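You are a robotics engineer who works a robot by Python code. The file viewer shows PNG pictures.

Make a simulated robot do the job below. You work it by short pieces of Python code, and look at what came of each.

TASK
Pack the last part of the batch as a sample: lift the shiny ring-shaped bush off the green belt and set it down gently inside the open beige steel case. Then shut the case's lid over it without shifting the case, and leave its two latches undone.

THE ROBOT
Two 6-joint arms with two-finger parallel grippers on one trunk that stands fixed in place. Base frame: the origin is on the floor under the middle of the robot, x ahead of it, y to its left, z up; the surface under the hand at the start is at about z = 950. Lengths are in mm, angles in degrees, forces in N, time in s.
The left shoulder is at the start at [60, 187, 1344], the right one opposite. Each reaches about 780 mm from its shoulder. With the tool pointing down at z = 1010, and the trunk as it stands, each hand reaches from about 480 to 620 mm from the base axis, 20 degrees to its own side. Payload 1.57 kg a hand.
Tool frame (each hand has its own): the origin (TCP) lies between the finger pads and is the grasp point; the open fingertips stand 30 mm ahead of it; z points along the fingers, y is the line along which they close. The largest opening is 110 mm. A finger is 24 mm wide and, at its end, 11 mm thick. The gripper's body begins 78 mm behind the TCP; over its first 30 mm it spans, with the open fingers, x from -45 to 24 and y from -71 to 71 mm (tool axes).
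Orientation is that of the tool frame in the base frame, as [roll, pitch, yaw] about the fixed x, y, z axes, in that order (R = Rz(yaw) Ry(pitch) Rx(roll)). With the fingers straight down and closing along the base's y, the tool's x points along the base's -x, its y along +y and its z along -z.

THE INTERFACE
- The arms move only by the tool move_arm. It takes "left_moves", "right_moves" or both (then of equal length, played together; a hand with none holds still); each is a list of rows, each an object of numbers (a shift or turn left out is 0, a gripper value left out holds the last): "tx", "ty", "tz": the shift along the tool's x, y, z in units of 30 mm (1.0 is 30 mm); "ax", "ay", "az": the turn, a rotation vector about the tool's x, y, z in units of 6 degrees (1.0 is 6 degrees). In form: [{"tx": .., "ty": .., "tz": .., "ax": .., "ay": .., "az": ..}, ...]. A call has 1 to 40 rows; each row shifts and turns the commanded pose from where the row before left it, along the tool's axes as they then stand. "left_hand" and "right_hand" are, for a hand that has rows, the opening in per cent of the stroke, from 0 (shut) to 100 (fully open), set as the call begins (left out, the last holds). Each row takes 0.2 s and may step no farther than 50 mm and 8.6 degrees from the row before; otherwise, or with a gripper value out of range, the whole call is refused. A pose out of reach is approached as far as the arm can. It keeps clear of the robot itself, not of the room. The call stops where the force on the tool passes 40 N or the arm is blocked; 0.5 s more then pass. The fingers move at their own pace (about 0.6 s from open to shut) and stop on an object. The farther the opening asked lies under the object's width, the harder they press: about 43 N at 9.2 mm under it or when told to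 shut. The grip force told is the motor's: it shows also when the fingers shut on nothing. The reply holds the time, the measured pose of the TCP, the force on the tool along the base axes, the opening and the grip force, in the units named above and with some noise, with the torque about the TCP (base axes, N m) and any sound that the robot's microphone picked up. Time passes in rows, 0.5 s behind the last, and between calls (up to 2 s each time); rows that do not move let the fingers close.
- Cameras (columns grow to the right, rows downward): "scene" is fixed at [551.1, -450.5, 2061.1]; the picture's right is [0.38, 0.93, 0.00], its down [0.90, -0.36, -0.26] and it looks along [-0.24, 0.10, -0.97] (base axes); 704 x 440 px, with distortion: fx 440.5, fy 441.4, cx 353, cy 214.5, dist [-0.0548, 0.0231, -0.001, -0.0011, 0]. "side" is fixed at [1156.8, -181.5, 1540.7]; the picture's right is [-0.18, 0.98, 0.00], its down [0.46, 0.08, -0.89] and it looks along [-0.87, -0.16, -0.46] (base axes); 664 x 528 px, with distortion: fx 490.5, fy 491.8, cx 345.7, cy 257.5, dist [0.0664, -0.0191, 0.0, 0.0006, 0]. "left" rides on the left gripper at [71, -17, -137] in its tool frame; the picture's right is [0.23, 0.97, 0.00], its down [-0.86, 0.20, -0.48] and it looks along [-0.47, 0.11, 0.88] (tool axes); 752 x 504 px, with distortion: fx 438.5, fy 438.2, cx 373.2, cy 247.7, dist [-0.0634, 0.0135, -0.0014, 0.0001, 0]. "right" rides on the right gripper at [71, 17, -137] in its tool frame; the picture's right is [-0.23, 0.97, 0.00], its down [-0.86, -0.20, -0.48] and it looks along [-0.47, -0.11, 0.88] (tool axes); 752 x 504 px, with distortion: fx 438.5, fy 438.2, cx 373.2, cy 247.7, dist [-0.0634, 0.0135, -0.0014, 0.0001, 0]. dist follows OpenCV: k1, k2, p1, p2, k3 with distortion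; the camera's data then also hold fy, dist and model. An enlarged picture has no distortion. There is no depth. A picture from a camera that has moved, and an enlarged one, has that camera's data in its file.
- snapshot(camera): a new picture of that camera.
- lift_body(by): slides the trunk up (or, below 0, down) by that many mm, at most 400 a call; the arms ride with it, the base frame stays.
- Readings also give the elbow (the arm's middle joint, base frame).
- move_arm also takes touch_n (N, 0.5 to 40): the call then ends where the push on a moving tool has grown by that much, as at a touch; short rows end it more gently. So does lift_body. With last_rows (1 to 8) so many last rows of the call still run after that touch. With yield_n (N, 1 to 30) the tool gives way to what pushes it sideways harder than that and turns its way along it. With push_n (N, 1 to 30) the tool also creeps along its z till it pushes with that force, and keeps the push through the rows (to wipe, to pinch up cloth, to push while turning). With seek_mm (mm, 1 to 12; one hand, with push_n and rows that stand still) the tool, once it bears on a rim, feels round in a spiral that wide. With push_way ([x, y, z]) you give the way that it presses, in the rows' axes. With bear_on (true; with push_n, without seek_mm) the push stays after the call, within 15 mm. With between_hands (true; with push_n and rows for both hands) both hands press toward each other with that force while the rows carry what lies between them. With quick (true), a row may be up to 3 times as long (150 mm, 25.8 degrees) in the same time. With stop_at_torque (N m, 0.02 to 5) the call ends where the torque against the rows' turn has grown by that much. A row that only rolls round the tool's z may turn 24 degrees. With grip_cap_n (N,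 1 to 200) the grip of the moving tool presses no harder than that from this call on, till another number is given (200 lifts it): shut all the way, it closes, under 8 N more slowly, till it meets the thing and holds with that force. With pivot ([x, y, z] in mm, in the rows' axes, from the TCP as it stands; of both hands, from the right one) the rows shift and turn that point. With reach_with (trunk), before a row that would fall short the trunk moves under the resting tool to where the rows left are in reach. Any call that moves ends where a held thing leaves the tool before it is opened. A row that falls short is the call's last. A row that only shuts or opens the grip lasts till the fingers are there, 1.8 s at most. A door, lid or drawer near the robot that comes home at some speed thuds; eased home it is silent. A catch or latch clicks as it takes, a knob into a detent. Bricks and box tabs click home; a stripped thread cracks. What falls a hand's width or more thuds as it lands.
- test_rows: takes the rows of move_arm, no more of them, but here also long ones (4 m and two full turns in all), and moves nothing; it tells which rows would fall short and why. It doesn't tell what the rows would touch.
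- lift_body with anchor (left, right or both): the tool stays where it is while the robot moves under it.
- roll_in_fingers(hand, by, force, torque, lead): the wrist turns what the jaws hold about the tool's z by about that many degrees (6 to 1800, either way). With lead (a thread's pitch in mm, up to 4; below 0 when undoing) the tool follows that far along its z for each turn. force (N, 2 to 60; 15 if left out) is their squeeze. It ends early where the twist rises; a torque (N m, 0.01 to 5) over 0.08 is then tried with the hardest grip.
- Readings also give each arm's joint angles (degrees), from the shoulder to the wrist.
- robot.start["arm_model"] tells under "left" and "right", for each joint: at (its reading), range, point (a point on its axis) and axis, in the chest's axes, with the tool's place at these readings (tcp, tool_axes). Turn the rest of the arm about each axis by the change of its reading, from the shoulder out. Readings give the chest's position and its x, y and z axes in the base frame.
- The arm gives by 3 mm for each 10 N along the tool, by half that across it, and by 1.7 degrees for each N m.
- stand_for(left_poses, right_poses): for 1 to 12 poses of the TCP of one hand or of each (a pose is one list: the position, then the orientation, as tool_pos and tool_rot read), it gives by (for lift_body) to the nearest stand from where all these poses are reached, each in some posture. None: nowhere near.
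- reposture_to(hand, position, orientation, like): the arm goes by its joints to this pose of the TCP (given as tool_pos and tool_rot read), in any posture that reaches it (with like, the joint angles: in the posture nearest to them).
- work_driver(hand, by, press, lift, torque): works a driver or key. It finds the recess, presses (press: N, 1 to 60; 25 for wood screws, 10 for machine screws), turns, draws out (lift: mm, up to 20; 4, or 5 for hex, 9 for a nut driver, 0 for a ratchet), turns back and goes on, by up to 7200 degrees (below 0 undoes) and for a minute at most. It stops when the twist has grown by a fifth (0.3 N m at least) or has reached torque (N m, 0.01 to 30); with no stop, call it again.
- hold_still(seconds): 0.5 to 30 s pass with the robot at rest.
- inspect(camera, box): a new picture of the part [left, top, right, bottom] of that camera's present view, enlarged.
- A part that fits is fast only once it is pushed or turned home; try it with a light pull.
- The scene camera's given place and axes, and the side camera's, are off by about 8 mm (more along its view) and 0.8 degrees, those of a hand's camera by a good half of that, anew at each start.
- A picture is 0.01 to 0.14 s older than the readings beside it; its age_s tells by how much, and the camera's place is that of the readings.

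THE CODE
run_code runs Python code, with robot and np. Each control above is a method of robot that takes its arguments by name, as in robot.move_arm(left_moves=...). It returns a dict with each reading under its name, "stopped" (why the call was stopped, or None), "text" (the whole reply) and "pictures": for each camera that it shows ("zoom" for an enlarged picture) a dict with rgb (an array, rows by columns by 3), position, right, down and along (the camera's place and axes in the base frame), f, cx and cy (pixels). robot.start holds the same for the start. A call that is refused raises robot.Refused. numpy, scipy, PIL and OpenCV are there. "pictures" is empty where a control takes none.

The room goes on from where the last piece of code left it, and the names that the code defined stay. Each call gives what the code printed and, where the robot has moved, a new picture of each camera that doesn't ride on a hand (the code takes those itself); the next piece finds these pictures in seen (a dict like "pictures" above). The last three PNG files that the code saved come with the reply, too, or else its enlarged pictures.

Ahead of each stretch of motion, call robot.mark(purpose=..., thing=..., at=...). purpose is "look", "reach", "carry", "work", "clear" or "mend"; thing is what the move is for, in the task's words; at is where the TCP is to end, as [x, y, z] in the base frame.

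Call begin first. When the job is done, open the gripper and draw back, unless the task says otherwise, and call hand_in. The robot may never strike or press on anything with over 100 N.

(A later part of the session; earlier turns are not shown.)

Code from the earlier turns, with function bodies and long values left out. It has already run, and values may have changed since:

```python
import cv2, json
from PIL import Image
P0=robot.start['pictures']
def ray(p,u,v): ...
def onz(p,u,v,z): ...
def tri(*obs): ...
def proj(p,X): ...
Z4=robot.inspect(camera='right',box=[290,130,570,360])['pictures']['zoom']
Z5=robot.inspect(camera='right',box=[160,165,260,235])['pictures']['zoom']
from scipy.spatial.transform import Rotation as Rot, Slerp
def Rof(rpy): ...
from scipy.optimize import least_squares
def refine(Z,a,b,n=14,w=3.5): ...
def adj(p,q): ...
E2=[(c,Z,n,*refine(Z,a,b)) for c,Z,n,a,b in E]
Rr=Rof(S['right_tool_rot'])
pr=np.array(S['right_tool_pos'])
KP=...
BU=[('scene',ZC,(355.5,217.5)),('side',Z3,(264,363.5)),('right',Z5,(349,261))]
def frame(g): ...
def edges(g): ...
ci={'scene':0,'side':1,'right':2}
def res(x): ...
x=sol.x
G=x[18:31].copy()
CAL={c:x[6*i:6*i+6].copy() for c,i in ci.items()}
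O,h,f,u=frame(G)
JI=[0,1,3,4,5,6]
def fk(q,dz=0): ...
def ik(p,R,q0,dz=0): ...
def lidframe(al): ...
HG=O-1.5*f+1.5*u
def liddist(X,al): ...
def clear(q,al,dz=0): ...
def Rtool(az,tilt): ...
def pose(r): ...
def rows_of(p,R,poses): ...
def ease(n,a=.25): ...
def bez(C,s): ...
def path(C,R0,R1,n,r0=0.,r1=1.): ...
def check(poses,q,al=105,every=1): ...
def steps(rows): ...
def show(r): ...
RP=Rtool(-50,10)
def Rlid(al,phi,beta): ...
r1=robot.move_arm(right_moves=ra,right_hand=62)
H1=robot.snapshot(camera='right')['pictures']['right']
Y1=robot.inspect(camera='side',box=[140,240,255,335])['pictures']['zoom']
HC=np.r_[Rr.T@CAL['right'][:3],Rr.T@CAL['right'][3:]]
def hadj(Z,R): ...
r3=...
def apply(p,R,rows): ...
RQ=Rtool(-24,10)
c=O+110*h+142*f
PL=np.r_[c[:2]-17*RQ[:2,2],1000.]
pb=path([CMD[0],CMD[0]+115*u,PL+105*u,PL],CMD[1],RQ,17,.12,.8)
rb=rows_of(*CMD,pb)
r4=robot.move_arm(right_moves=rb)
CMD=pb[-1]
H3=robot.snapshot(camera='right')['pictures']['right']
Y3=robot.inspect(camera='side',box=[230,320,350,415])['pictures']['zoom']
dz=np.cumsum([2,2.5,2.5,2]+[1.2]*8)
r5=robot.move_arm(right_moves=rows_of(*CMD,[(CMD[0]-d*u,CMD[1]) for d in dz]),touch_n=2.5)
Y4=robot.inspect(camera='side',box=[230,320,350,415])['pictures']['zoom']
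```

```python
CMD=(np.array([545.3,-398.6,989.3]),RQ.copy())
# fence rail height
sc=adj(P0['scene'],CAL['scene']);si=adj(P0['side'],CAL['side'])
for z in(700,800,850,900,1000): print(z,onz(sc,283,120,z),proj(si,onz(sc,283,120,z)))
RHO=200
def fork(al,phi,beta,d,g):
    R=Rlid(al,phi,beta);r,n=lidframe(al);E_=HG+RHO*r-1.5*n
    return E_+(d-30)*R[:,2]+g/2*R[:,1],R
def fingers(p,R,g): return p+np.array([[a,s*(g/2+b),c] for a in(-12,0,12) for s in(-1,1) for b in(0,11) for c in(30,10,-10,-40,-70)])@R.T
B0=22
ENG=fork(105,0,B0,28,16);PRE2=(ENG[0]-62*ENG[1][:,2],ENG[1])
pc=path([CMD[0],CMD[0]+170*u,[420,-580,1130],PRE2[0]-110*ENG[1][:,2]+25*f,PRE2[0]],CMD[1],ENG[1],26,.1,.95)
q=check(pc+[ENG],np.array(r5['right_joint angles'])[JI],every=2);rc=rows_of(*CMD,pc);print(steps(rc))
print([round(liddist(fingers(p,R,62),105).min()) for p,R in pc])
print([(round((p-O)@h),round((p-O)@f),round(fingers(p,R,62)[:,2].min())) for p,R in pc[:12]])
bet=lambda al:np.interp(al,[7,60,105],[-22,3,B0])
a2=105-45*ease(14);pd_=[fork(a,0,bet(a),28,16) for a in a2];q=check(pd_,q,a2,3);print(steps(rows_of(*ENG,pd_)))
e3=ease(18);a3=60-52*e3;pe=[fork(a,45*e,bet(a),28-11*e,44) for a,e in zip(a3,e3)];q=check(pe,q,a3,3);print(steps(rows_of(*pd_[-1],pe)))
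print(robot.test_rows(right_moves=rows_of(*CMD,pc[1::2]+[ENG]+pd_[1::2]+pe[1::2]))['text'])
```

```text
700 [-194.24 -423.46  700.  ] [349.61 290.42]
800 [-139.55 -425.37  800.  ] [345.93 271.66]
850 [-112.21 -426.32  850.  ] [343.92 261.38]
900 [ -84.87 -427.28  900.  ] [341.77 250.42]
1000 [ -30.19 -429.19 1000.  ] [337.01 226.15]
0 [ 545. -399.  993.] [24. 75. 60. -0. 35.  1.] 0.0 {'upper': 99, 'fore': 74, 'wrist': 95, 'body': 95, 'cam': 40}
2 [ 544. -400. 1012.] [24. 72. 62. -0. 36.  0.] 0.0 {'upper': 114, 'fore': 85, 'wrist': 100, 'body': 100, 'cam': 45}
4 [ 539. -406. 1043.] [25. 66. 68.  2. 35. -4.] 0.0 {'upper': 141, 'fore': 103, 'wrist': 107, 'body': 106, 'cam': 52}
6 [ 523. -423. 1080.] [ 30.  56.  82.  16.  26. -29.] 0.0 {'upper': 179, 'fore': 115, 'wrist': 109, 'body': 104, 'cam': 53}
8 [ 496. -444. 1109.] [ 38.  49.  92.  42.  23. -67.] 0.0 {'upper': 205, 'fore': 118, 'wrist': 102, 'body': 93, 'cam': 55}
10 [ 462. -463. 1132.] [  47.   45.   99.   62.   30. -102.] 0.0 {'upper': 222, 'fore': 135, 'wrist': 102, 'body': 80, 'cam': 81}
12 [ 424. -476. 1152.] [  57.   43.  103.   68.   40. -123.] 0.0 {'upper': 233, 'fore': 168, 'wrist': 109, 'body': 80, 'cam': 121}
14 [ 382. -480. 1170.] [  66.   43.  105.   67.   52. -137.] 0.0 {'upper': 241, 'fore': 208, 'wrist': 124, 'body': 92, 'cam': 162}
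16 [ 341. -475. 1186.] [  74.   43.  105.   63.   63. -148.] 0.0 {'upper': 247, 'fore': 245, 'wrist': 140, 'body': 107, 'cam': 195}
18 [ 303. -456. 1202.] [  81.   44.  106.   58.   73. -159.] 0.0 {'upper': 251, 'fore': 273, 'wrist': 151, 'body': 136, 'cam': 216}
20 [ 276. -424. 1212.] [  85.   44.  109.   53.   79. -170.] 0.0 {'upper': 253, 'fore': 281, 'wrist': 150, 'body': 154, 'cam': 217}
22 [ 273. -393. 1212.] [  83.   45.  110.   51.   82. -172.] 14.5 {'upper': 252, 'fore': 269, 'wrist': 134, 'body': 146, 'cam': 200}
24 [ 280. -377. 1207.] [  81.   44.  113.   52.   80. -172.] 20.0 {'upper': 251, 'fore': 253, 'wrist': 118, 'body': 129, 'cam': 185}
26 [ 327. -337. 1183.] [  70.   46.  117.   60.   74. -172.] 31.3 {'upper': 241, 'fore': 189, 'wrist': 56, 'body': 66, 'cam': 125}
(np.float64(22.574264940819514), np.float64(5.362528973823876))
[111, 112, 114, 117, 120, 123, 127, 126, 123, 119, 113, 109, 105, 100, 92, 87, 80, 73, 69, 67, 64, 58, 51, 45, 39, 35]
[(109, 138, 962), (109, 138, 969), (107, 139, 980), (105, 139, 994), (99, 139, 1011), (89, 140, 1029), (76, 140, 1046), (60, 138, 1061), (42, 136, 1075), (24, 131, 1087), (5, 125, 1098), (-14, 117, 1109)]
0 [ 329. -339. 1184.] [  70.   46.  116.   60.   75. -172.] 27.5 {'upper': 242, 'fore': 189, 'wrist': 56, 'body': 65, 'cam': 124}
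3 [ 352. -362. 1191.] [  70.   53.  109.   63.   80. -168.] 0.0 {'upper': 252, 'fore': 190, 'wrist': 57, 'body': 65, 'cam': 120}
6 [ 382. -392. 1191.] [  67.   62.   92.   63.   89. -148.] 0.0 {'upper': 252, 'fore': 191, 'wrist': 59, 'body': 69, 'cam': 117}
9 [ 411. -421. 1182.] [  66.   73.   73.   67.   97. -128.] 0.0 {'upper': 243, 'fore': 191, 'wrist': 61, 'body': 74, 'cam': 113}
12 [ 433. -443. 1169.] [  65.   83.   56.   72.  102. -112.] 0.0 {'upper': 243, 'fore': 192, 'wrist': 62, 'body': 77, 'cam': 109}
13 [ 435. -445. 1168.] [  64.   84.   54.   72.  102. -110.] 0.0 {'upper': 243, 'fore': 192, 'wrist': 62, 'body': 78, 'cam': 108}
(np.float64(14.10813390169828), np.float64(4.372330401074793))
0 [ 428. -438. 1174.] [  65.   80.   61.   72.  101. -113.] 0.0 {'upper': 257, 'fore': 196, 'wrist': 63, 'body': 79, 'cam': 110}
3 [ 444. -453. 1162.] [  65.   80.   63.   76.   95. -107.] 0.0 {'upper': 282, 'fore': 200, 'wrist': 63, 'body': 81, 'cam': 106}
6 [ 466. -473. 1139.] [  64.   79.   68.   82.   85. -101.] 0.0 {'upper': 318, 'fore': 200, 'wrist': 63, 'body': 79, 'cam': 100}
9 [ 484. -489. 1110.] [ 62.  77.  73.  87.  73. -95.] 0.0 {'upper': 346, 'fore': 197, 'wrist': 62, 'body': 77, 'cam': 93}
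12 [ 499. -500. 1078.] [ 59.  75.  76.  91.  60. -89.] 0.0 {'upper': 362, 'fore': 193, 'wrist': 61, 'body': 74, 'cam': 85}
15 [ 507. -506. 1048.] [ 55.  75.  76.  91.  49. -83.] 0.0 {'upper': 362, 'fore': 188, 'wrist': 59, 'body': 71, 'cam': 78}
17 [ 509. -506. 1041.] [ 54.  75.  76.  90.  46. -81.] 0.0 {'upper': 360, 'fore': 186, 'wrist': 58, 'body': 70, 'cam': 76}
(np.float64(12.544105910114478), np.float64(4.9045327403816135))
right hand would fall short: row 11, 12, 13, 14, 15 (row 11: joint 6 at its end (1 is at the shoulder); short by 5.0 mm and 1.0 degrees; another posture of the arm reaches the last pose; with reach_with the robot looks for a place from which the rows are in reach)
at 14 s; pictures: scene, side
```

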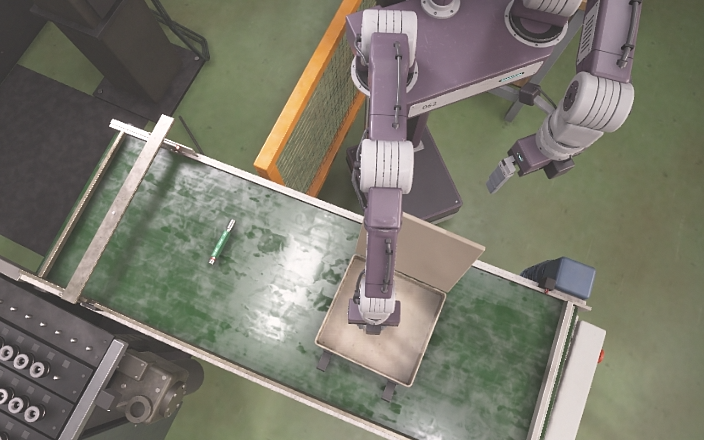

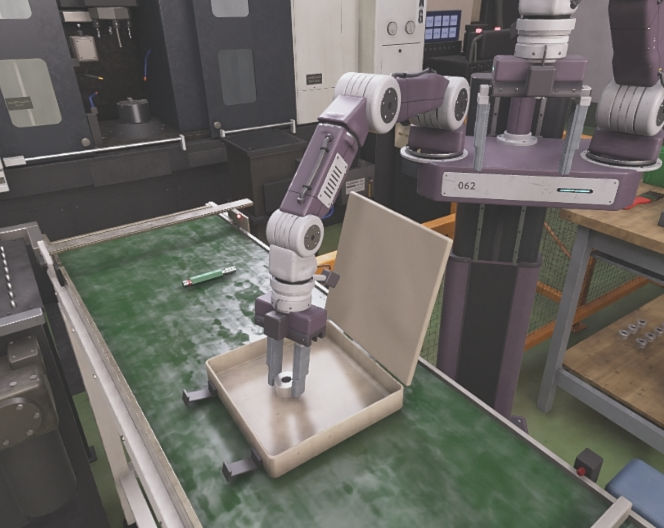

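```python
FL=np.diag([-1.,-1,1])
def fork(al,phi,beta,d,g):
    R=Rlid(al,phi,beta);r,n=lidframe(al);E_=HG+RHO*r-1.5*n
    return E_+(d-30)*R[:,2]+g/2*R[:,1],R@FL
B0=35;RHO=205
ENG=fork(105,0,B0,32,16);PRE2=(ENG[0]-62*ENG[1][:,2],ENG[1])
pc=path([CMD[0],CMD[0]+170*u,[420,-540,1150],PRE2[0]-95*ENG[1][:,2]+35*f,PRE2[0]],CMD[1],ENG[1],24,.1,.95)
q=check(pc+[ENG],np.array(r5['right_joint angles'])[JI],every=2);rc=rows_of(*CMD,pc);print(steps(rc))
print([round(liddist(fingers(p,R,62),105).min()) for p,R in pc])
print([(round((p-O)@h),round((p-O)@f),round(fingers(p,R,62)[:,2].min())) for p,R in pc[:12]])
bet=lambda al:np.interp(al,[7,60,105],[-18,5,B0])
a2=105-45*ease(14);pd_=[fork(a,0,bet(a),np.interp(a,[60,105],[28,32]),16) for a in a2];q=check(pd_,q,a2,3);print(steps(rows_of(*ENG,pd_)))
e3=ease(18);a3=60-52*e3;pe=[fork(a,45*e,bet(a),28-11*e,44) for a,e in zip(a3,e3)];q=check(pe,q,a3,3);print(steps(rows_of(*pd_[-1],pe)))
print(robot.test_rows(right_moves=rows_of(*CMD,pc[1::2]+[ENG]+pd_[1::2]+pe[1::2]))['text'])
```

```text
0 [ 545. -399.  994.] [24. 75. 60. -0. 35.  1.] 0.0 {'upper': 99, 'fore': 74, 'wrist': 95, 'body': 95, 'cam': 41}
2 [ 544. -400. 1014.] [24. 72. 62. -0. 36.  0.] 0.0 {'upper': 116, 'fore': 86, 'wrist': 100, 'body': 100, 'cam': 46}
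4 [ 538. -406. 1049.] [26. 67. 64.  4. 40. -1.] 0.0 {'upper': 139, 'fore': 111, 'wrist': 113, 'body': 116, 'cam': 59}
6 [ 519. -420. 1090.] [32. 62. 64. 13. 49. -0.] 0.0 {'upper': 157, 'fore': 143, 'wrist': 129, 'body': 145, 'cam': 79}
8 [ 490. -437. 1123.] [39. 58. 66. 21. 56.  1.] 0.0 {'upper': 177, 'fore': 168, 'wrist': 135, 'body': 148, 'cam': 92}
10 [ 454. -451. 1150.] [46. 54. 71. 28. 62.  3.] 0.0 {'upper': 197, 'fore': 193, 'wrist': 133, 'body': 143, 'cam': 100}
12 [ 414. -458. 1174.] [54. 50. 77. 34. 66.  4.] 0.0 {'upper': 216, 'fore': 217, 'wrist': 132, 'body': 140, 'cam': 114}
14 [ 372. -456. 1196.] [61. 45. 86. 39. 70.  6.] 0.0 {'upper': 234, 'fore': 239, 'wrist': 132, 'body': 139, 'cam': 132}
16 [ 331. -444. 1215.] [69. 40. 97. 44. 72.  8.] 0.0 {'upper': 247, 'fore': 257, 'wrist': 134, 'body': 141, 'cam': 151}
18 [ 295. -417. 1230.] [ 76.  34. 110.  48.  73.   9.] 0.0 {'upper': 256, 'fore': 264, 'wrist': 132, 'body': 143, 'cam': 164}
20 [ 281. -385. 1231.] [ 80.  31. 122.  53.  70.   8.] 0.0 {'upper': 258, 'fore': 254, 'wrist': 119, 'body': 133, 'cam': 158}
22 [ 285. -367. 1223.] [ 79.  30. 127.  56.  68.   5.] 0.0 {'upper': 258, 'fore': 238, 'wrist': 102, 'body': 116, 'cam': 143}
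24 [ 329. -334. 1186.] [ 69.  36. 132.  69.  60.  -4.] 0.0 {'upper': 252, 'fore': 173, 'wrist': 40, 'body': 51, 'cam': 79}
(np.float64(23.62799104781027), np.float64(7.106091711687913))
[111, 112, 114, 117, 122, 129, 136, 136, 129, 121, 113, 104, 96, 88, 81, 74, 68, 63, 56, 48, 40, 36, 33, 29]
[(109, 138, 962), (109, 138, 970), (107, 138, 982), (104, 138, 998), (98, 138, 1016), (88, 137, 1034), (75, 135, 1052), (59, 132, 1068), (43, 126, 1081), (25, 119, 1094), (7, 110, 1105), (-10, 100, 1116)]
0 [ 331. -336. 1187.] [ 69.  36. 130.  68.  61.  -2.] 0.0 {'upper': 253, 'fore': 173, 'wrist': 40, 'body': 52, 'cam': 79}
3 [ 354. -360. 1194.] [ 67.  44. 114.  62.  71.  17.] 0.0 {'upper': 266, 'fore': 179, 'wrist': 46, 'body': 58, 'cam': 84}
6 [ 384. -391. 1195.] [66. 56. 94. 60. 84. 36.] 0.0 {'upper': 266, 'fore': 186, 'wrist': 53, 'body': 65, 'cam': 90}
9 [ 413. -422. 1187.] [65. 70. 73. 64. 95. 54.] 0.0 {'upper': 249, 'fore': 189, 'wrist': 59, 'body': 72, 'cam': 96}
12 [ 434. -445. 1174.] [ 64.  82.  55.  70. 101.  70.] 0.0 {'upper': 243, 'fore': 191, 'wrist': 61, 'body': 77, 'cam': 102}
13 [ 437. -447. 1172.] [ 64.  83.  52.  71. 102.  72.] 0.0 {'upper': 244, 'fore': 191, 'wrist': 62, 'body': 78, 'cam': 103}
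(np.float64(14.437348835073049), np.float64(4.840906526774402))
0 [ 430. -440. 1178.] [ 65.  79.  60.  71. 100.  69.] 0.0 {'upper': 258, 'fore': 196, 'wrist': 62, 'body': 79, 'cam': 103}
3 [ 446. -455. 1166.] [65. 80. 61. 75. 95. 75.] 0.0 {'upper': 282, 'fore': 200, 'wrist': 63, 'body': 81, 'cam': 106}
6 [ 469. -475. 1142.] [64. 79. 65. 80. 85. 83.] 0.0 {'upper': 317, 'fore': 201, 'wrist': 63, 'body': 79, 'cam': 110}
9 [ 488. -492. 1113.] [62. 77. 68. 83. 73. 91.] 0.0 {'upper': 343, 'fore': 200, 'wrist': 63, 'body': 76, 'cam': 114}
12 [ 502. -504. 1080.] [58. 76. 70. 84. 61. 99.] 0.0 {'upper': 357, 'fore': 197, 'wrist': 62, 'body': 72, 'cam': 118}
15 [ 511. -510. 1050.] [ 55.  76.  68.  81.  50. 108.] 0.0 {'upper': 354, 'fore': 193, 'wrist': 61, 'body': 68, 'cam': 121}
17 [ 513. -511. 1042.] [ 54.  77.  68.  79.  48. 111.] 0.0 {'upper': 351, 'fore': 192, 'wrist': 61, 'body': 67, 'cam': 122}
(np.float64(12.871974713484594), np.float64(4.873484757935925))
every row is in reach
at 14 s; pictures: scene, side
```

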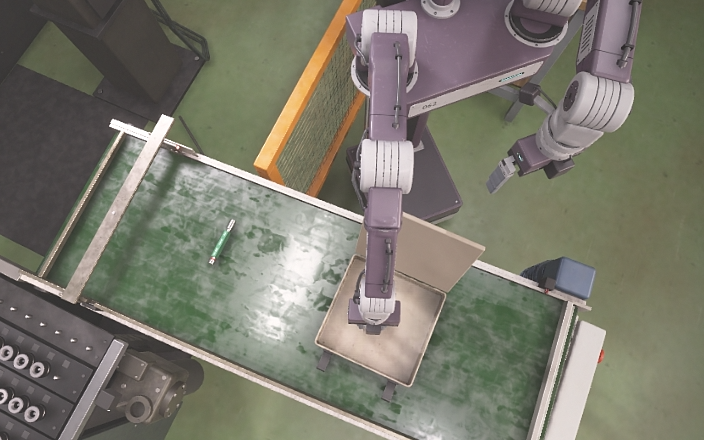

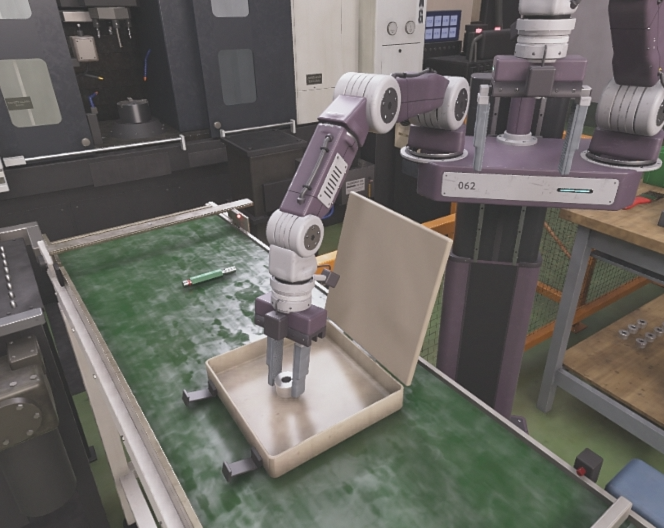

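```python
robot.mark(purpose='clear',thing='shiny ring-shaped bush',at=[float(v) for v in CMD[0].round()])
r6=robot.move_arm(right_moves=[{}],right_hand=52);show(r6)
if r6['right_finger_gap']>50:
    robot.mark(purpose='reach',thing="case's lid",at=[float(v) for v in ENG[0].round()])
    r7=robot.move_arm(right_moves=rc);show(r7);CMD=pc[-1];print(CMD[0],Rot.from_matrix(CMD[1]).as_euler('xyz',degrees=True))
    p,R=pose(r7)
    H4=robot.snapshot(camera='right')['pictures']['right'];im=cv2.resize(H4['rgb'],None,fx=2,fy=2,interpolation=cv2.INTER_CUBIC);pp=hadj(H4,R)
    for n in('lidRi','lidRo','lidTo','lidTi','rimR','rimB'):
        A,B=edges(G)[n]
        for w in proj(pp,A+(B-A)*np.linspace(0,1,30)[:,None]): cv2.circle(im,tuple(int(round(v*2+.5)) for v in w),1,(255,0,0),-1)
    Image.fromarray(im).save('h4.png')
```

```text
{'stopped': None, 'time': 14.6, 'right_tool_pos': [544.4, -398.3, 989.4], 'right_tool_rot': [179.8, 10.1, 156.2], 'right_wrist_force': [0.0, -0.4, -0.5], 'right_mean force': [0.4, 0.19, -0.48], 'right_moment': [-0.01, 0.01, 0.02], 'right_finger_gap': 57.3, 'right_grip_force': 0.0, 'right_joint angles': [23.7, 74.7, 0.0, 60.7, 0.5, 34.5, -0.3], 'right_elbow': [320.8, -301.3, 1389.4], "right joints allow a turn about the tool's z of": [170.0, -170.0], 'chest position': [2.5, -1.6, 1342.7]}
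["right joints allow a turn about the tool's z of: [170.0, -170.0]"]
{'stopped': None, 'time': 19.7, 'right_tool_pos': [283.5, -365.1, 1221.6], 'right_tool_rot': [154.3, -52.5, 65.7], 'right_wrist_force': [-0.6, 0.4, -0.1], 'right_moment': [-0.06, 0.01, -0.02], 'right_finger_gap': 57.3, 'right_grip_force': 0.1, 'right_joint angles': [79.0, 29.5, 0.0, 128.2, 55.9, 67.5, 3.6], 'right_elbow': [93.2, -355.6, 1577.3], "right joints allow a turn about the tool's z of": [160.0, -170.0], 'chest position': [0.6, -2.3, 1343.8]}
["right joints allow a turn about the tool's z of: [160.0, -170.0]"]
[ 286.39 -363.47 1220.64] [154.96 -52.3   65.32]
at 20 s; pictures: scene, side, h4.png
```

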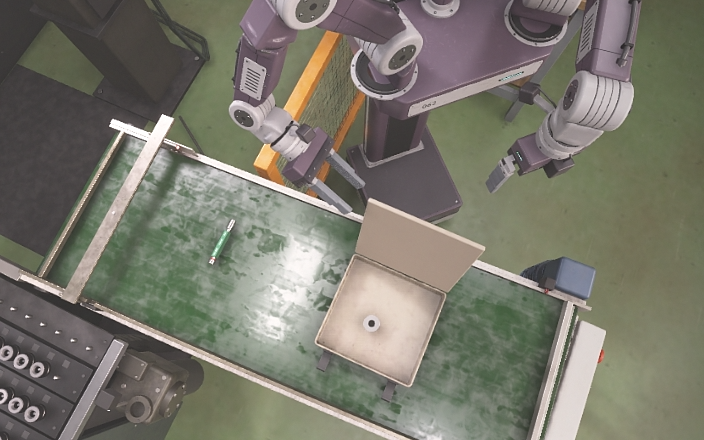

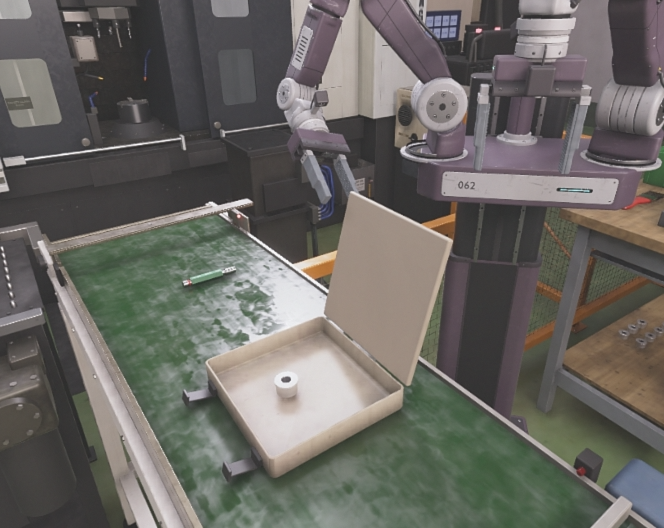

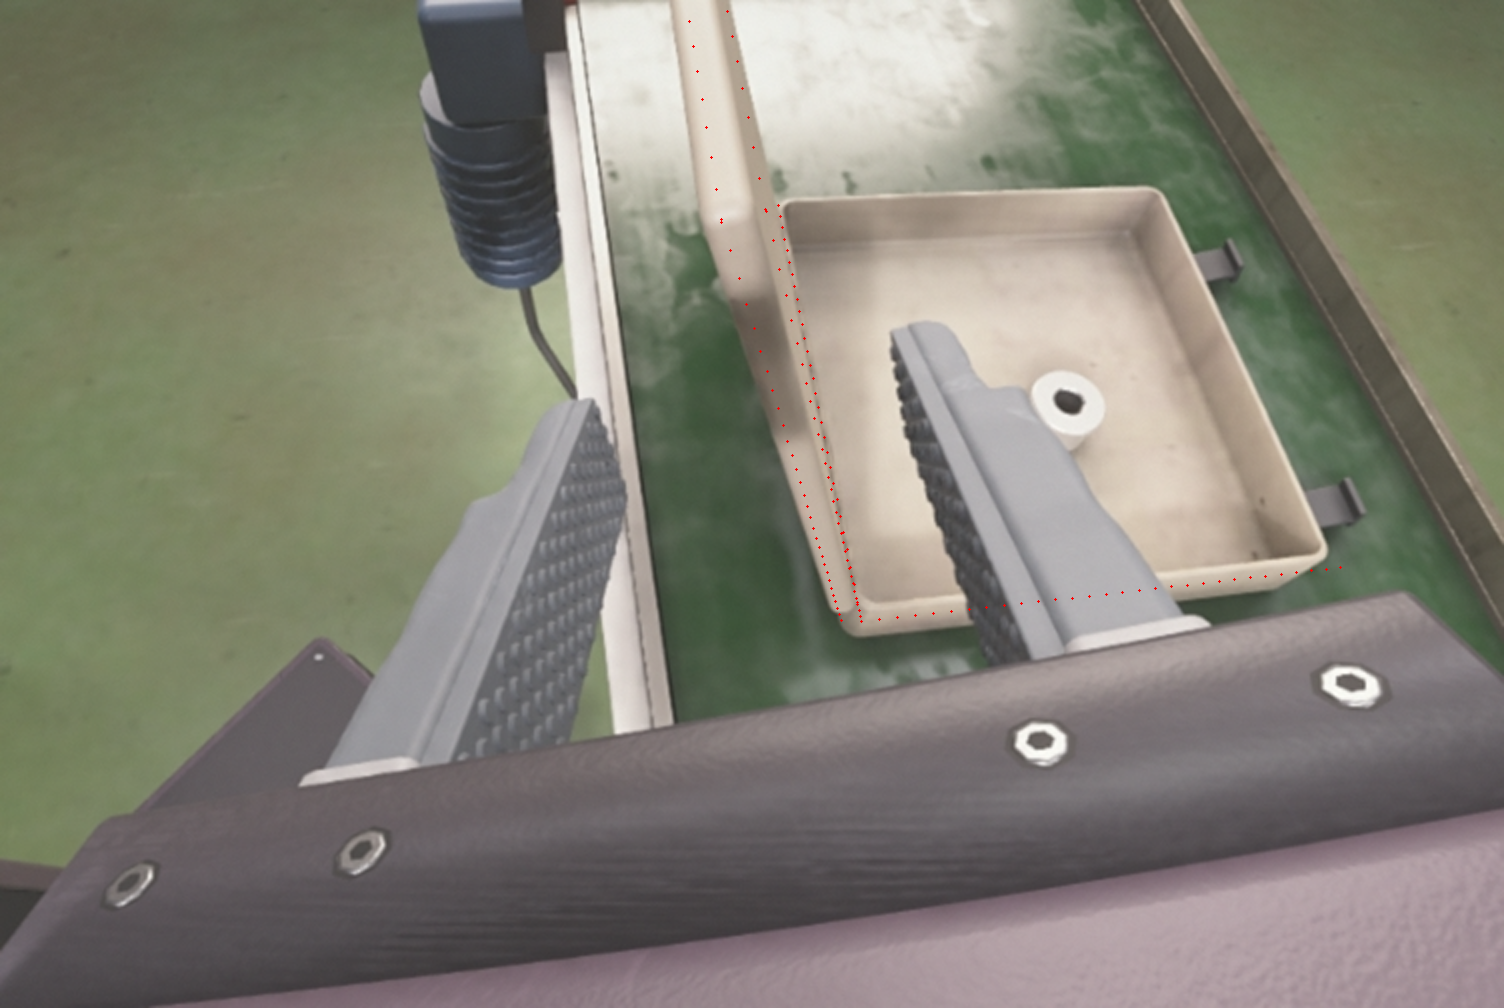

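```python
R4=pose(r7)[1];R3=pose(r4)[1];R1=pose(r1)[1]
RZ={id(Z4):Rr,id(Z5):Rr,id(H4):R4,id(H3):R3,id(H1):R1}
Eh=[('right',H4,'rimL',(402,99.7),(570,93)),('right',H4,'rimF',(612,160),(645,232)),('right',H4,'lidTo',(336,10),(349,100)),('right',H4,'lidRo',(357,130),(412,295)),('right',H4,'botR',(440,317.5),(478,314)),
('right',H3,'rimR',(10,45),(110,345)),('right',H3,'rimL',(692,287),(743,215)),('right',H3,'rimF',(142,378),(183,381))]
E3=E2+[(c,Z,n,*refine(Z,a,b)) for c,Z,n,a,b in Eh]
p4=pose(r7)[0];p1=pose(r1)[0]
KP2=KP+[('right',H4,p4+R4@[12,-29.2,30],(297,199.3)),('right',H4,p4+R4@[12,29.2,30],(445.3,165.3)),('right',Z5,pr+Rr@[12,-55.6,30],(556,343)),('right',Z4,pr+Rr@[12,55.6,30],(557,45)),
('side',Y1,p1+R1@[-12,-34.3,30],(288,242)),('side',Y1,p1+R1@[0,45.3,30],(379,338.5))]
BU2=BU+[('right',H1,(378,171))]
PI={id(Z4):0,id(Z5):0,id(H1):1,id(H3):2,id(H4):3}
def cam(x,c,Z,own=False):
    q=x[6*ci[c]:6*ci[c]+6]
    if c=='right':
        R=RZ[id(Z)];q=np.r_[R@q[:3],R@q[3:]]
        if not own: k=34+6*PI[id(Z)];q=q+x[k:k+6]
    return adj(Z,q)
def res2(x):
    g=x[18:31];bu=x[31:34];ed=edges(g);out=[]
    for c,Z,n,a,b in E3:
        p=cam(x,c,Z);A,B=ed[n];dl=(B-A)/np.linalg.norm(B-A)
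        for q in(a,b):
            o,d=ray(p,*q);m=np.cross(d,dl);out.append((A-o)@m/np.linalg.norm(m)/0.8)
    for c,Z,X,uv in KP2:
        p=cam(x,c,Z,True);out+=list((proj(p,X)-uv)*((X-p['position'])@p['along'])/p['f']/(.6 if c=='right' else 1.2))
    for c,Z,uv in BU2:
        p=cam(x,c,Z);out+=list((proj(p,bu)-uv)*((bu-p['position'])@p['along'])/p['f']/.5)
    for c,(sp,sa) in {'scene':(6,.5),'side':(6,.5),'right':(3,.3)}.items():
        q=x[6*ci[c]:6*ci[c]+6];out+=list(q[:3]/sp)+list(q[3:]/sa)
    out+=list((x[34:].reshape(-1,6)/[.8,.8,.8,.15,.15,.15]).ravel())
    return np.array(out)
sol=least_squares(res2,np.r_[x[:12],HC,x[18:34],np.zeros(24)],loss='soft_l1');x2=sol.x
sd=np.sqrt(np.diag(np.linalg.inv(sol.jac.T@sol.jac)))
print(x2[:18].reshape(3,6));print('O,yaw,W,D,H,al,t,L,bf,bz,e',x2[18:31]);print(sd[18:31]);print('bush',x2[31:34]);print(res2(x2))
G2=x2[18:31];O2,h2,f2,_=frame(G2);print((O2-O)@h,(O2-O)@f,(O2-O)[2])
ed=edges(G2)
for n in('lidRi','lidRo'):
    A,B=ed[n];X=A+(B-A)*.8;print(n,'in tool now',R4.T@(X-p4),'in ENG',ENG[1].T@(X-ENG[0]))
im=cv2.resize(H4['rgb'],None,fx=2,fy=2,interpolation=cv2.INTER_CUBIC);pp=cam(x2,'right',H4)
for n in('lidRi','lidRo','lidTo','lidTi','rimR','rimB','rimF','rimL'):
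    A,B=ed[n]
    for w in proj(pp,A+(B-A)*np.linspace(0,1,30)[:,None]): cv2.circle(im,tuple(int(round(v*2+.5)) for v in w),1,(255,0,0),-1)
Image.fromarray(im).save('h4.png')
Y5=robot.inspect(camera='right',box=[320,60,470,160])['pictures']['zoom'];Image.fromarray(Y5['rgb']).save('y5.png')
Y6=robot.inspect(camera='right',box=[370,250,490,330])['pictures']['zoom'];Image.fromarray(Y6['rgb']).save('y6.png')
```

```text
[[ 4.37  0.11 10.79 -0.01  0.16  0.97]
 [-5.39 -4.93 -3.03 -0.16  0.02 -0.06]
 [-1.79 -1.1   7.47  0.16 -0.48  0.38]]
O,yaw,W,D,H,al,t,L,bf,bz,e [ 371.01 -377.34  990.68   44.96  249.25  240.06   36.45  104.94    9.62  246.63   -0.22    4.01   -0.96]
[0.86 0.79 0.93 0.19 0.8  0.88 1.38 0.19 1.45 1.56 1.18 1.51 0.7 ]
bush [ 382.49 -633.83  973.35]
[ 0.26 -0.14 -0.12 -0.44 -0.36 -0.07  0.58  0.2   0.38  0.47 -0.1  -0.66  0.54 -0.32 -0.16  0.06  0.16  0.16  0.47  0.34 -0.03  0.03 -0.22 -0.11 -0.57 -0.39
  0.78  0.06  0.18  0.41  0.29 -0.04 -0.07  0.23  0.07  0.57 -0.18  0.06 -0.02 -0.23  0.24  0.24 -2.19  0.73 -0.19  0.09 -0.13  0.2   0.36  0.31  0.82  0.3
  0.26 -0.16  0.11  0.19 -0.09 -0.04 -0.14 -0.18 -0.28 -0.06 -0.18  0.46 -0.12  0.14 -0.19  0.31 -0.81  0.4   0.38  0.72  0.66  1.04 -0.57 -1.82 -1.47 -2.08
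 -0.43 -0.44 -0.25  0.12 -0.53 -0.25  0.34  0.21  0.17  0.05  0.22  0.27  0.73  0.02  1.8  -0.02  0.31  1.94 -0.9  -0.82 -0.5  -0.31  0.04 -0.12 -0.6  -0.37
  2.49  0.55 -1.6   1.28  0.15 -0.33 -0.23 -0.49  0.05 -0.08  0.53 -0.17  0.22 -0.17 -0.36  0.11 -0.24 -0.13 -0.3  -0.02  0.3  -0.02  0.03 -1.48  0.07 -0.55
  0.49 -0.99]
0.8394782952799604 -0.0739226493838218 1.1114201043988032
lidRi in tool now [-2.08  9.01 67.44] in ENG [-2.62  8.82  2.12]
lidRo in tool now [-2.05 -0.62 67.39] in ENG [-2.6  -0.81  2.12]
at 20 s; pictures: h4.png, y5.png, y6.png
```

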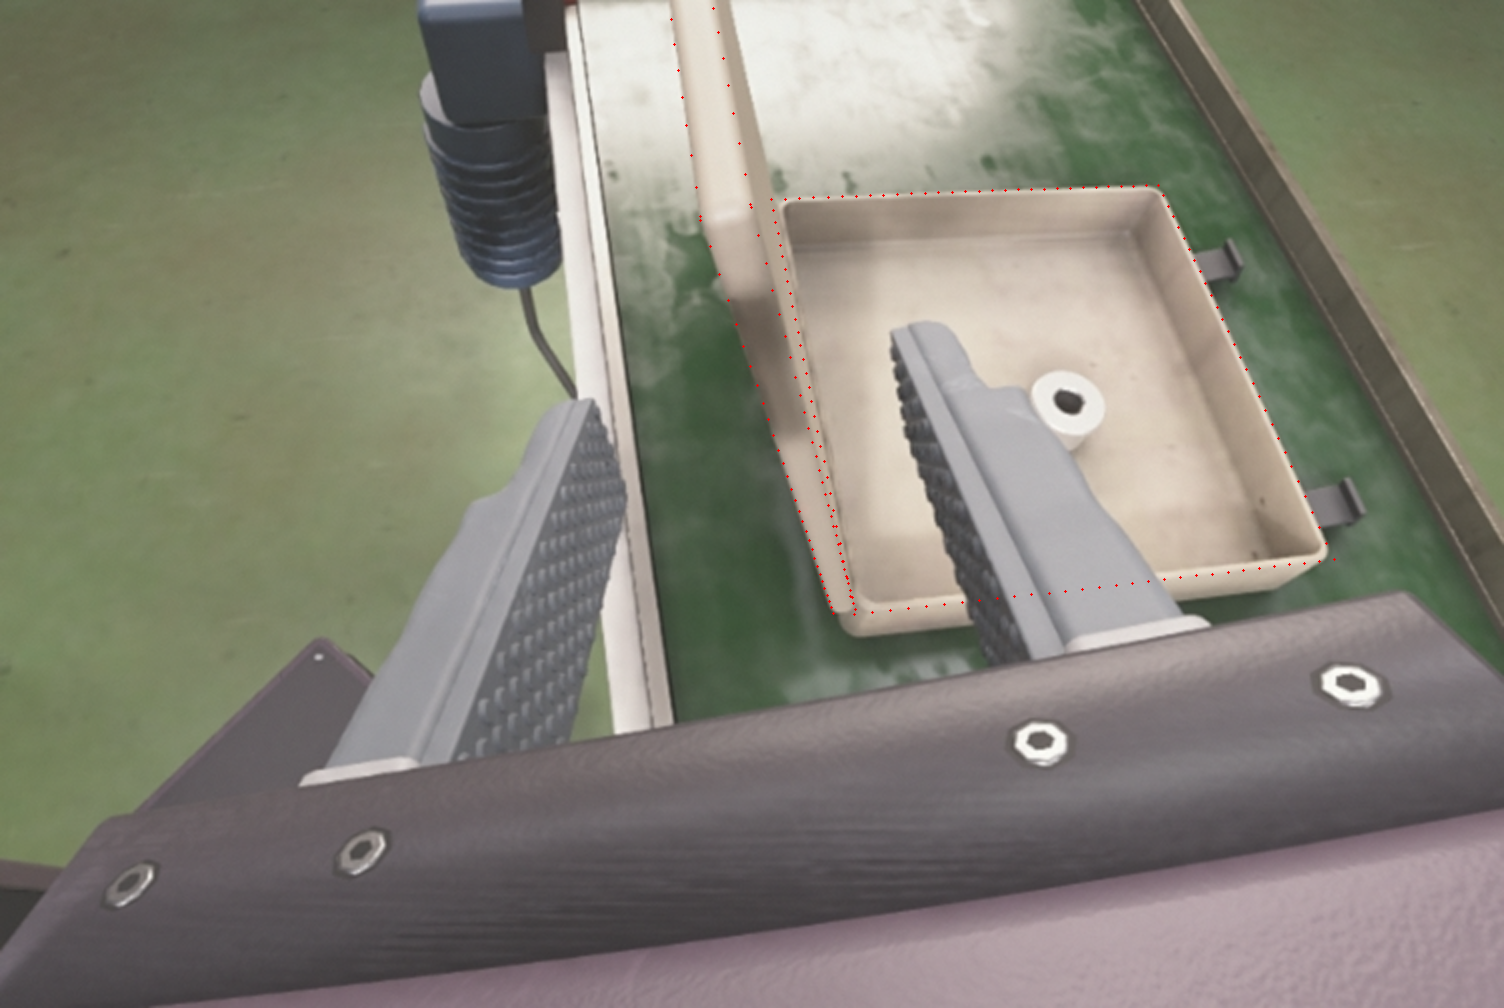

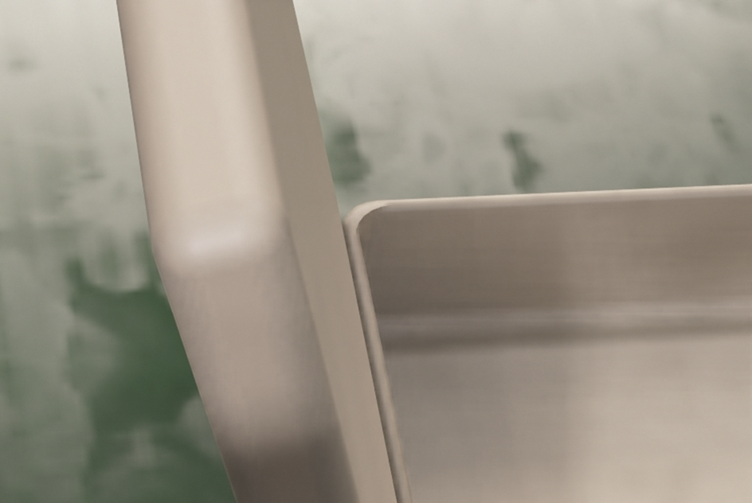

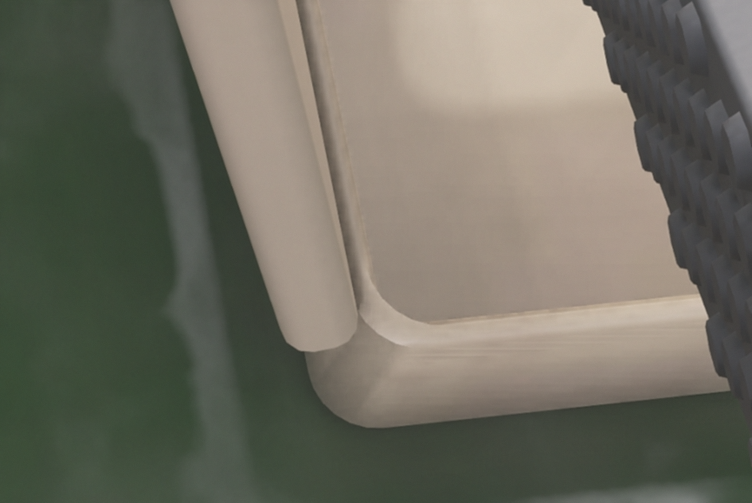

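```python
G=G2.copy();O,h,f,u=frame(G);W,D=G[4],G[5];HG=O-1.3*f+1.5*u;HC=x2[12:18].copy();CAL['scene']=x2[:6].copy();CAL['side']=x2[6:12].copy()
def blend(CMD,r,w=.7):
    p,R=pose(r);return CMD[0]+w*(p-CMD[0]),Slerp([0,1],Rot.from_matrix([CMD[1],R]))(w).as_matrix()
CMD=blend(CMD,r7)
ENG=fork(104,0,B0,32,16)
for n in('lidRi','lidRo'):
    A,B=ed[n];print(n,ENG[1].T@(A+(B-A)*.8-ENG[0]))
robot.mark(purpose='reach',thing="case's lid",at=[float(v) for v in ENG[0].round()])
pp_=path([CMD[0],ENG[0]-35*ENG[1][:,2],ENG[0]],CMD[1],ENG[1],6)
r8=robot.move_arm(right_moves=rows_of(*CMD,pp_),right_hand=27);show(r8);CMD=ENG
p,R=pose(r8);print('err tool',R.T@(p-ENG[0]),np.degrees(Rot.from_matrix(ENG[1].T@R).as_rotvec()))
H5=robot.snapshot(camera='right')['pictures']['right'];Image.fromarray(H5['rgb']).save('h5.png')
Y7=robot.inspect(camera='scene',box=[310,150,440,240])['pictures']['zoom'];Image.fromarray(Y7['rgb']).save('y7.png')
```

```text
lidRi [-3.99  4.93  1.97]
lidRo [-4.12 -4.7   2.06]
{'stopped': None, 'time': 21.3, 'right_tool_pos': [332.6, -334.9, 1189.4], 'right_tool_rot': [156.4, -52.7, 64.5], 'right_wrist_force': [0.8, -0.2, 0.9], 'right_moment': [0.01, -0.01, 0.02], 'right_finger_gap': 29.5, 'right_grip_force': 0.1, 'right_joint angles': [68.0, 34.7, 0.0, 130.8, 67.9, 60.7, -1.0], 'right_elbow': [129.5, -361.6, 1558.8], "right joints allow a turn about the tool's z of": [170.0, -170.0], 'chest position': [0.9, -2.2, 1343.8]}
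["right joints allow a turn about the tool's z of: [170.0, -170.0]"]
err tool [1.51 0.01 0.38] [ 0.27  0.17 -0.24]
at 21 s; pictures: scene, side, h5.png, y7.png
```

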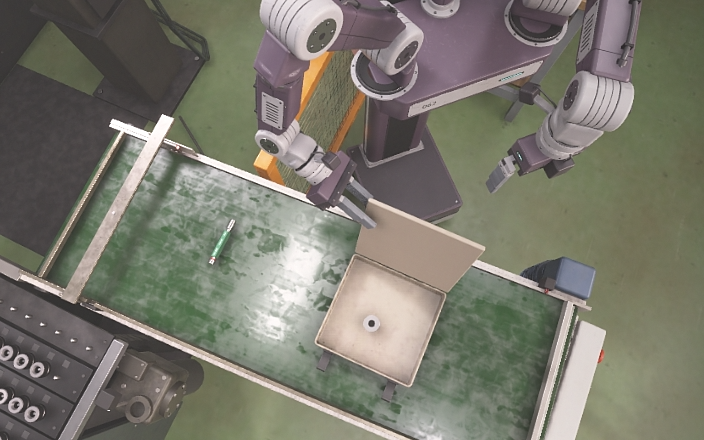

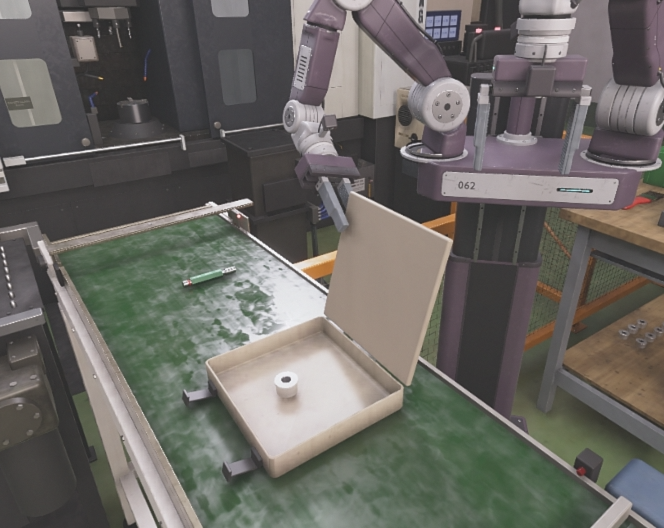

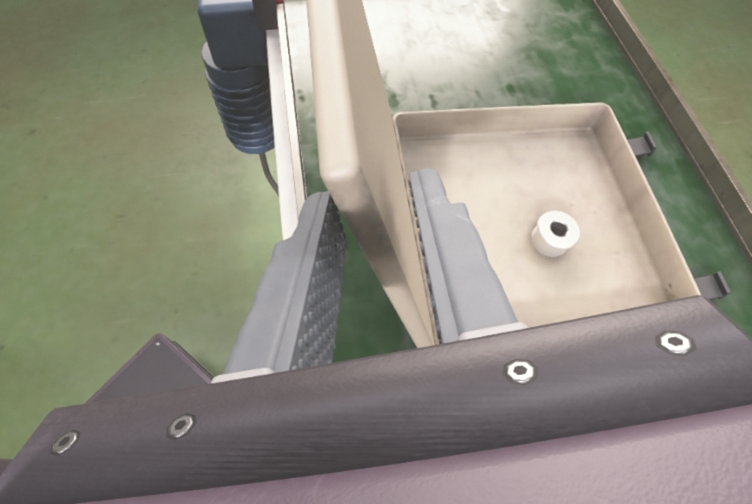

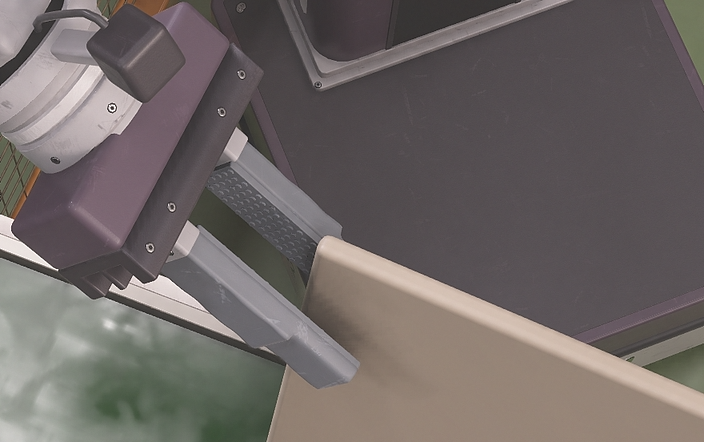

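```python
a2=104-34*ease(14,.15);bet=lambda al:np.interp(al,[7,60,104],[-18,5,B0])
pd_=[fork(a,0,bet(a),np.interp(a,[70,104],[29,32]),16) for a in a2]
robot.mark(purpose='work',thing="shut the case's lid",at=[float(v) for v in fork(8,45,-18,17,44)[0].round()])
r9=robot.move_arm(right_moves=rows_of(*CMD,pd_),right_hand=14,touch_n=7);show(r9)
if r9['stopped'] is None: CMD=pd_[-1]
p,R=pose(r9);print('err tool',R.T@(p-CMD[0]),np.degrees(Rot.from_matrix(CMD[1].T@R).as_rotvec()))
H6=robot.snapshot(camera='right')['pictures']['right'];Image.fromarray(H6['rgb']).save('h6.png')
def overlay(Z,pp,al,nm,extra=()):
    g=G.copy();g[7]=al
    r_,n_=lidframe(al);B_=HG+1.3*r_-1.3*n_-O;g[10]=B_@f;g[11]=B_[2]
    im=cv2.resize(Z['rgb'],None,fx=2,fy=2,interpolation=cv2.INTER_CUBIC)
    for n,(A,B) in edges(g).items():
        for w in proj(pp,A+(B-A)*np.linspace(0,1,30)[:,None]):
            if np.abs(w).max()<3000: cv2.circle(im,tuple(int(round(v*2+.5)) for v in w),1,(255,0,0) if n[:3]!='lid' else (0,0,255),-1)
    for X in extra: cv2.circle(im,tuple(int(round(v*2+.5)) for v in proj(pp,X)),2,(255,0,255),-1)
    Image.fromarray(im).save(nm)
Y8=robot.inspect(camera='side',box=[160,170,480,500])['pictures']['zoom'];overlay(Y8,adj(Y8,CAL['side']),70,'y8.png')
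```

```text
{'stopped': None, 'time': 26.8, 'right_tool_pos': [415.3, -422.9, 1186.8], 'right_tool_rot': [-119.4, -66.7, -13.1], 'right_wrist_force': [0.3, 0.3, -0.2], 'right_moment': [-0.04, -0.02, 0.06], 'right_finger_gap': 14.4, 'right_grip_force': 0.2, 'right_joint angles': [64.2, 69.3, 0.0, 72.8, 64.4, 95.1, 54.8], 'right_elbow': [180.2, -436.5, 1415.1], "right joints allow a turn about the tool's z of": [110.0, -220.0], 'chest position': [1.9, -2.7, 1343.6]}
["right joints allow a turn about the tool's z of: [110.0, -220.0]"]
err tool [-0.12  0.86  0.14] [ 0.41 -0.26  0.08]
at 27 s; pictures: scene, side, h6.png, y8.png
```

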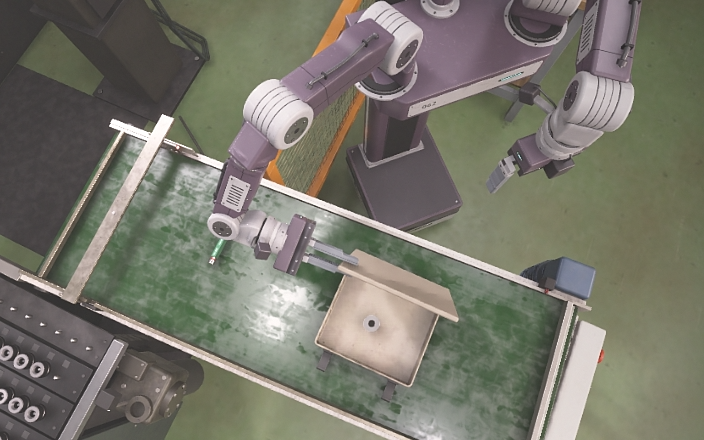

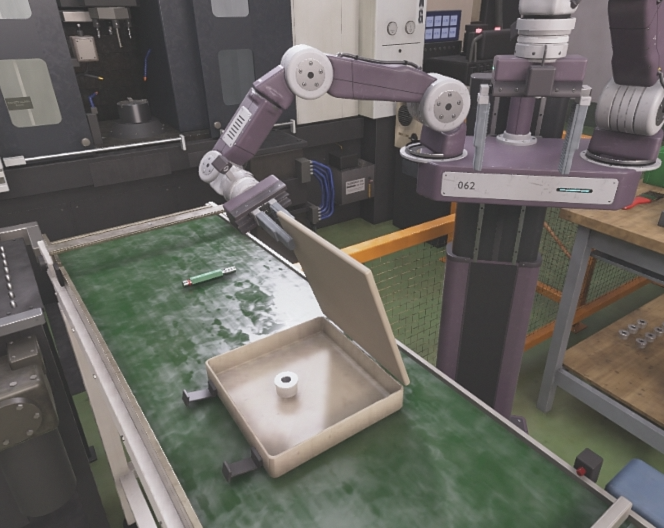

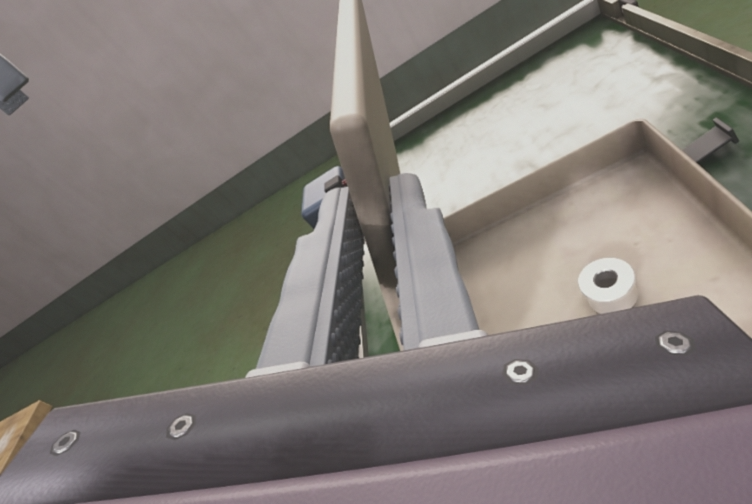

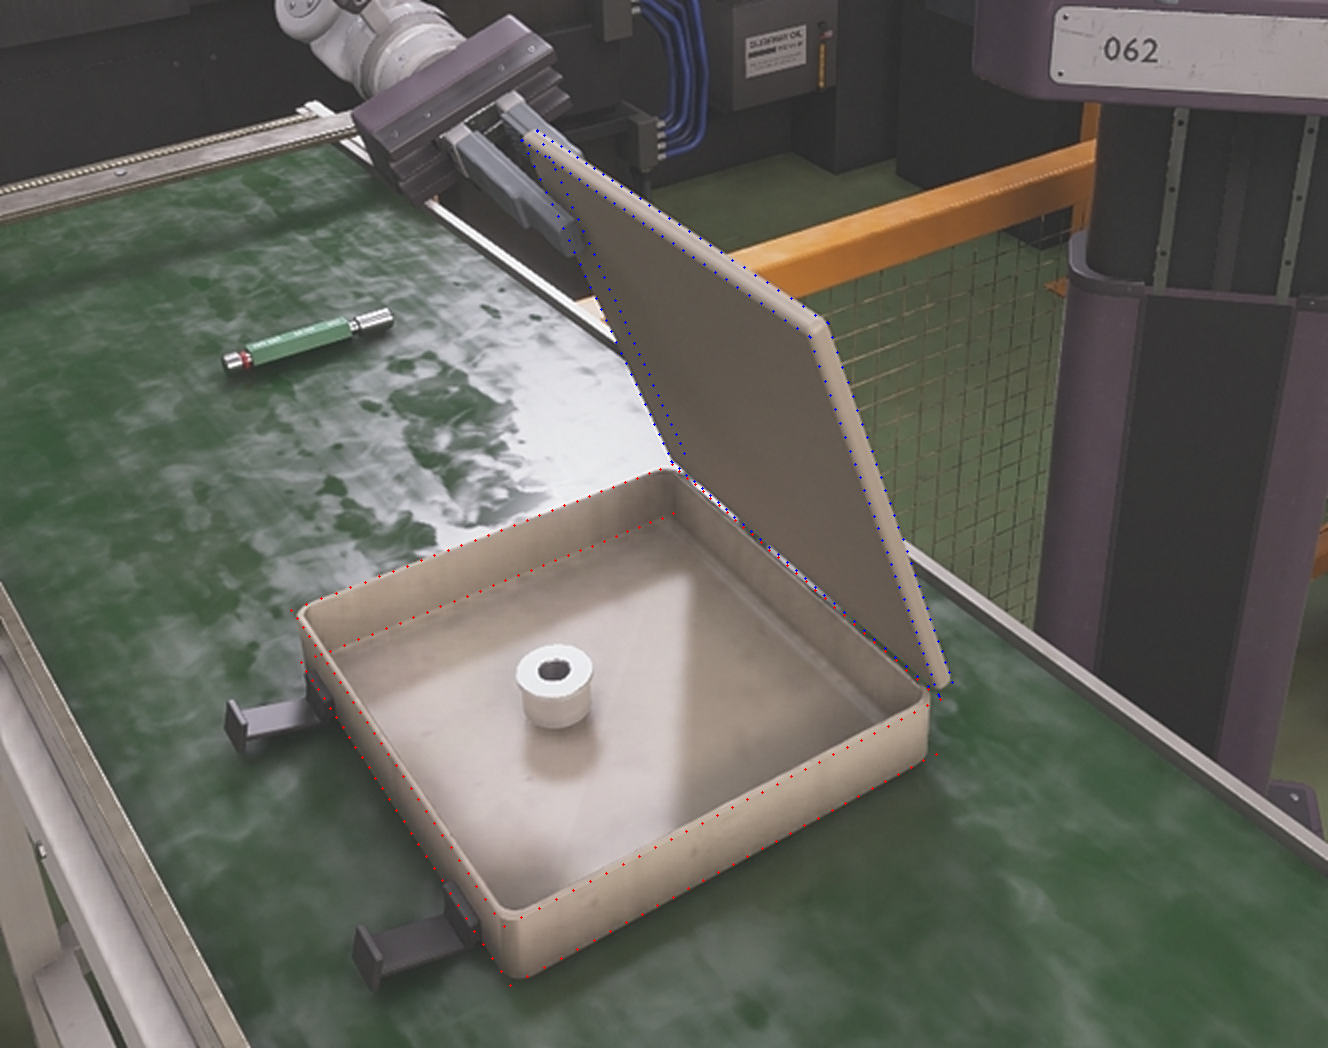

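```python
e3=ease(20);a3=66.2-58.2*e3
b70=bet(70);pe=[fork(a,45*e,b70+(-18-b70)*e,29-12*e,44) for a,e in zip(a3,e3)]
re_=rows_of(*CMD,pe);print(steps(re_),re_[0]);t=robot.test_rows(right_moves=re_)['text'];print(t)
if 'every row' in t:
    r10=robot.move_arm(right_moves=re_,right_hand=40);show(r10)
    if r10['stopped'] is None: CMD=pe[-1]
    p,R=pose(r10);e=p-CMD[0];print('err h,f,z',e@h,e@f,e[2],np.degrees(Rot.from_matrix(CMD[1].T@R).as_rotvec()))
    g=r10['right_finger_gap']/2;tips=[p+R@[a,g+b,30] for a in(-12,12) for b in(0,11)]
    for X in tips: print(np.array([(X-O)@h,(X-O)@f,(X-O)[2]]))
    H7=robot.snapshot(camera='right')['pictures']['right'];overlay(H7,hadj(H7,R),8,'h7.png',tips)
    Y9=robot.inspect(camera='side',box=[170,290,290,385])['pictures']['zoom'];overlay(Y9,adj(Y9,CAL['side']),8,'y9.png',tips)
    Y10=robot.inspect(camera='scene',box=[265,290,383,364])['pictures']['zoom'];overlay(Y10,adj(Y10,CAL['scene']),8,'y10.png',tips)
```

```text
(np.float64(13.006607889050251), np.float64(4.790656999502024)) {'tx': 0.03315427719840371, 'ty': 0.0751403657747474, 'tz': -0.0046315062434364685, 'ax': 0.06036247011260665, 'ay': 0.058384334042193974, 'az': 0.7579742362053804}
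every row is in reach
{'stopped': None, 'time': 31.0, 'right_tool_pos': [514.1, -510.2, 1042.5], 'right_tool_rot': [-131.9, -20.1, -58.3], 'right_wrist_force': [0.1, -0.7, -1.9], 'right_moment': [0.01, -0.01, -0.01], 'right_finger_gap': 44.4, 'right_grip_force': 1.1, 'right_joint angles': [53.7, 75.4, 0.0, 69.8, 80.6, 47.2, 109.9], 'right_elbow': [228.6, -414.6, 1384.4], "right joints allow a turn about the tool's z of": [60.0, -280.0], 'chest position': [2.0, -3.0, 1343.6]}
["right joints allow a turn about the tool's z of: [60.0, -280.0]"]
err h,f,z 0.5456371116976236 0.5705533810725978 -0.22810761213713704 [-0.17 -0.36  0.09]
[ 14.37 198.11  13.36]
[  6.57 199.16   5.68]
[  9.2  220.04  21.61]
[  1.4  221.1   13.92]
at 31 s; pictures: scene, side, h7.png, y9.png, y10.png
```

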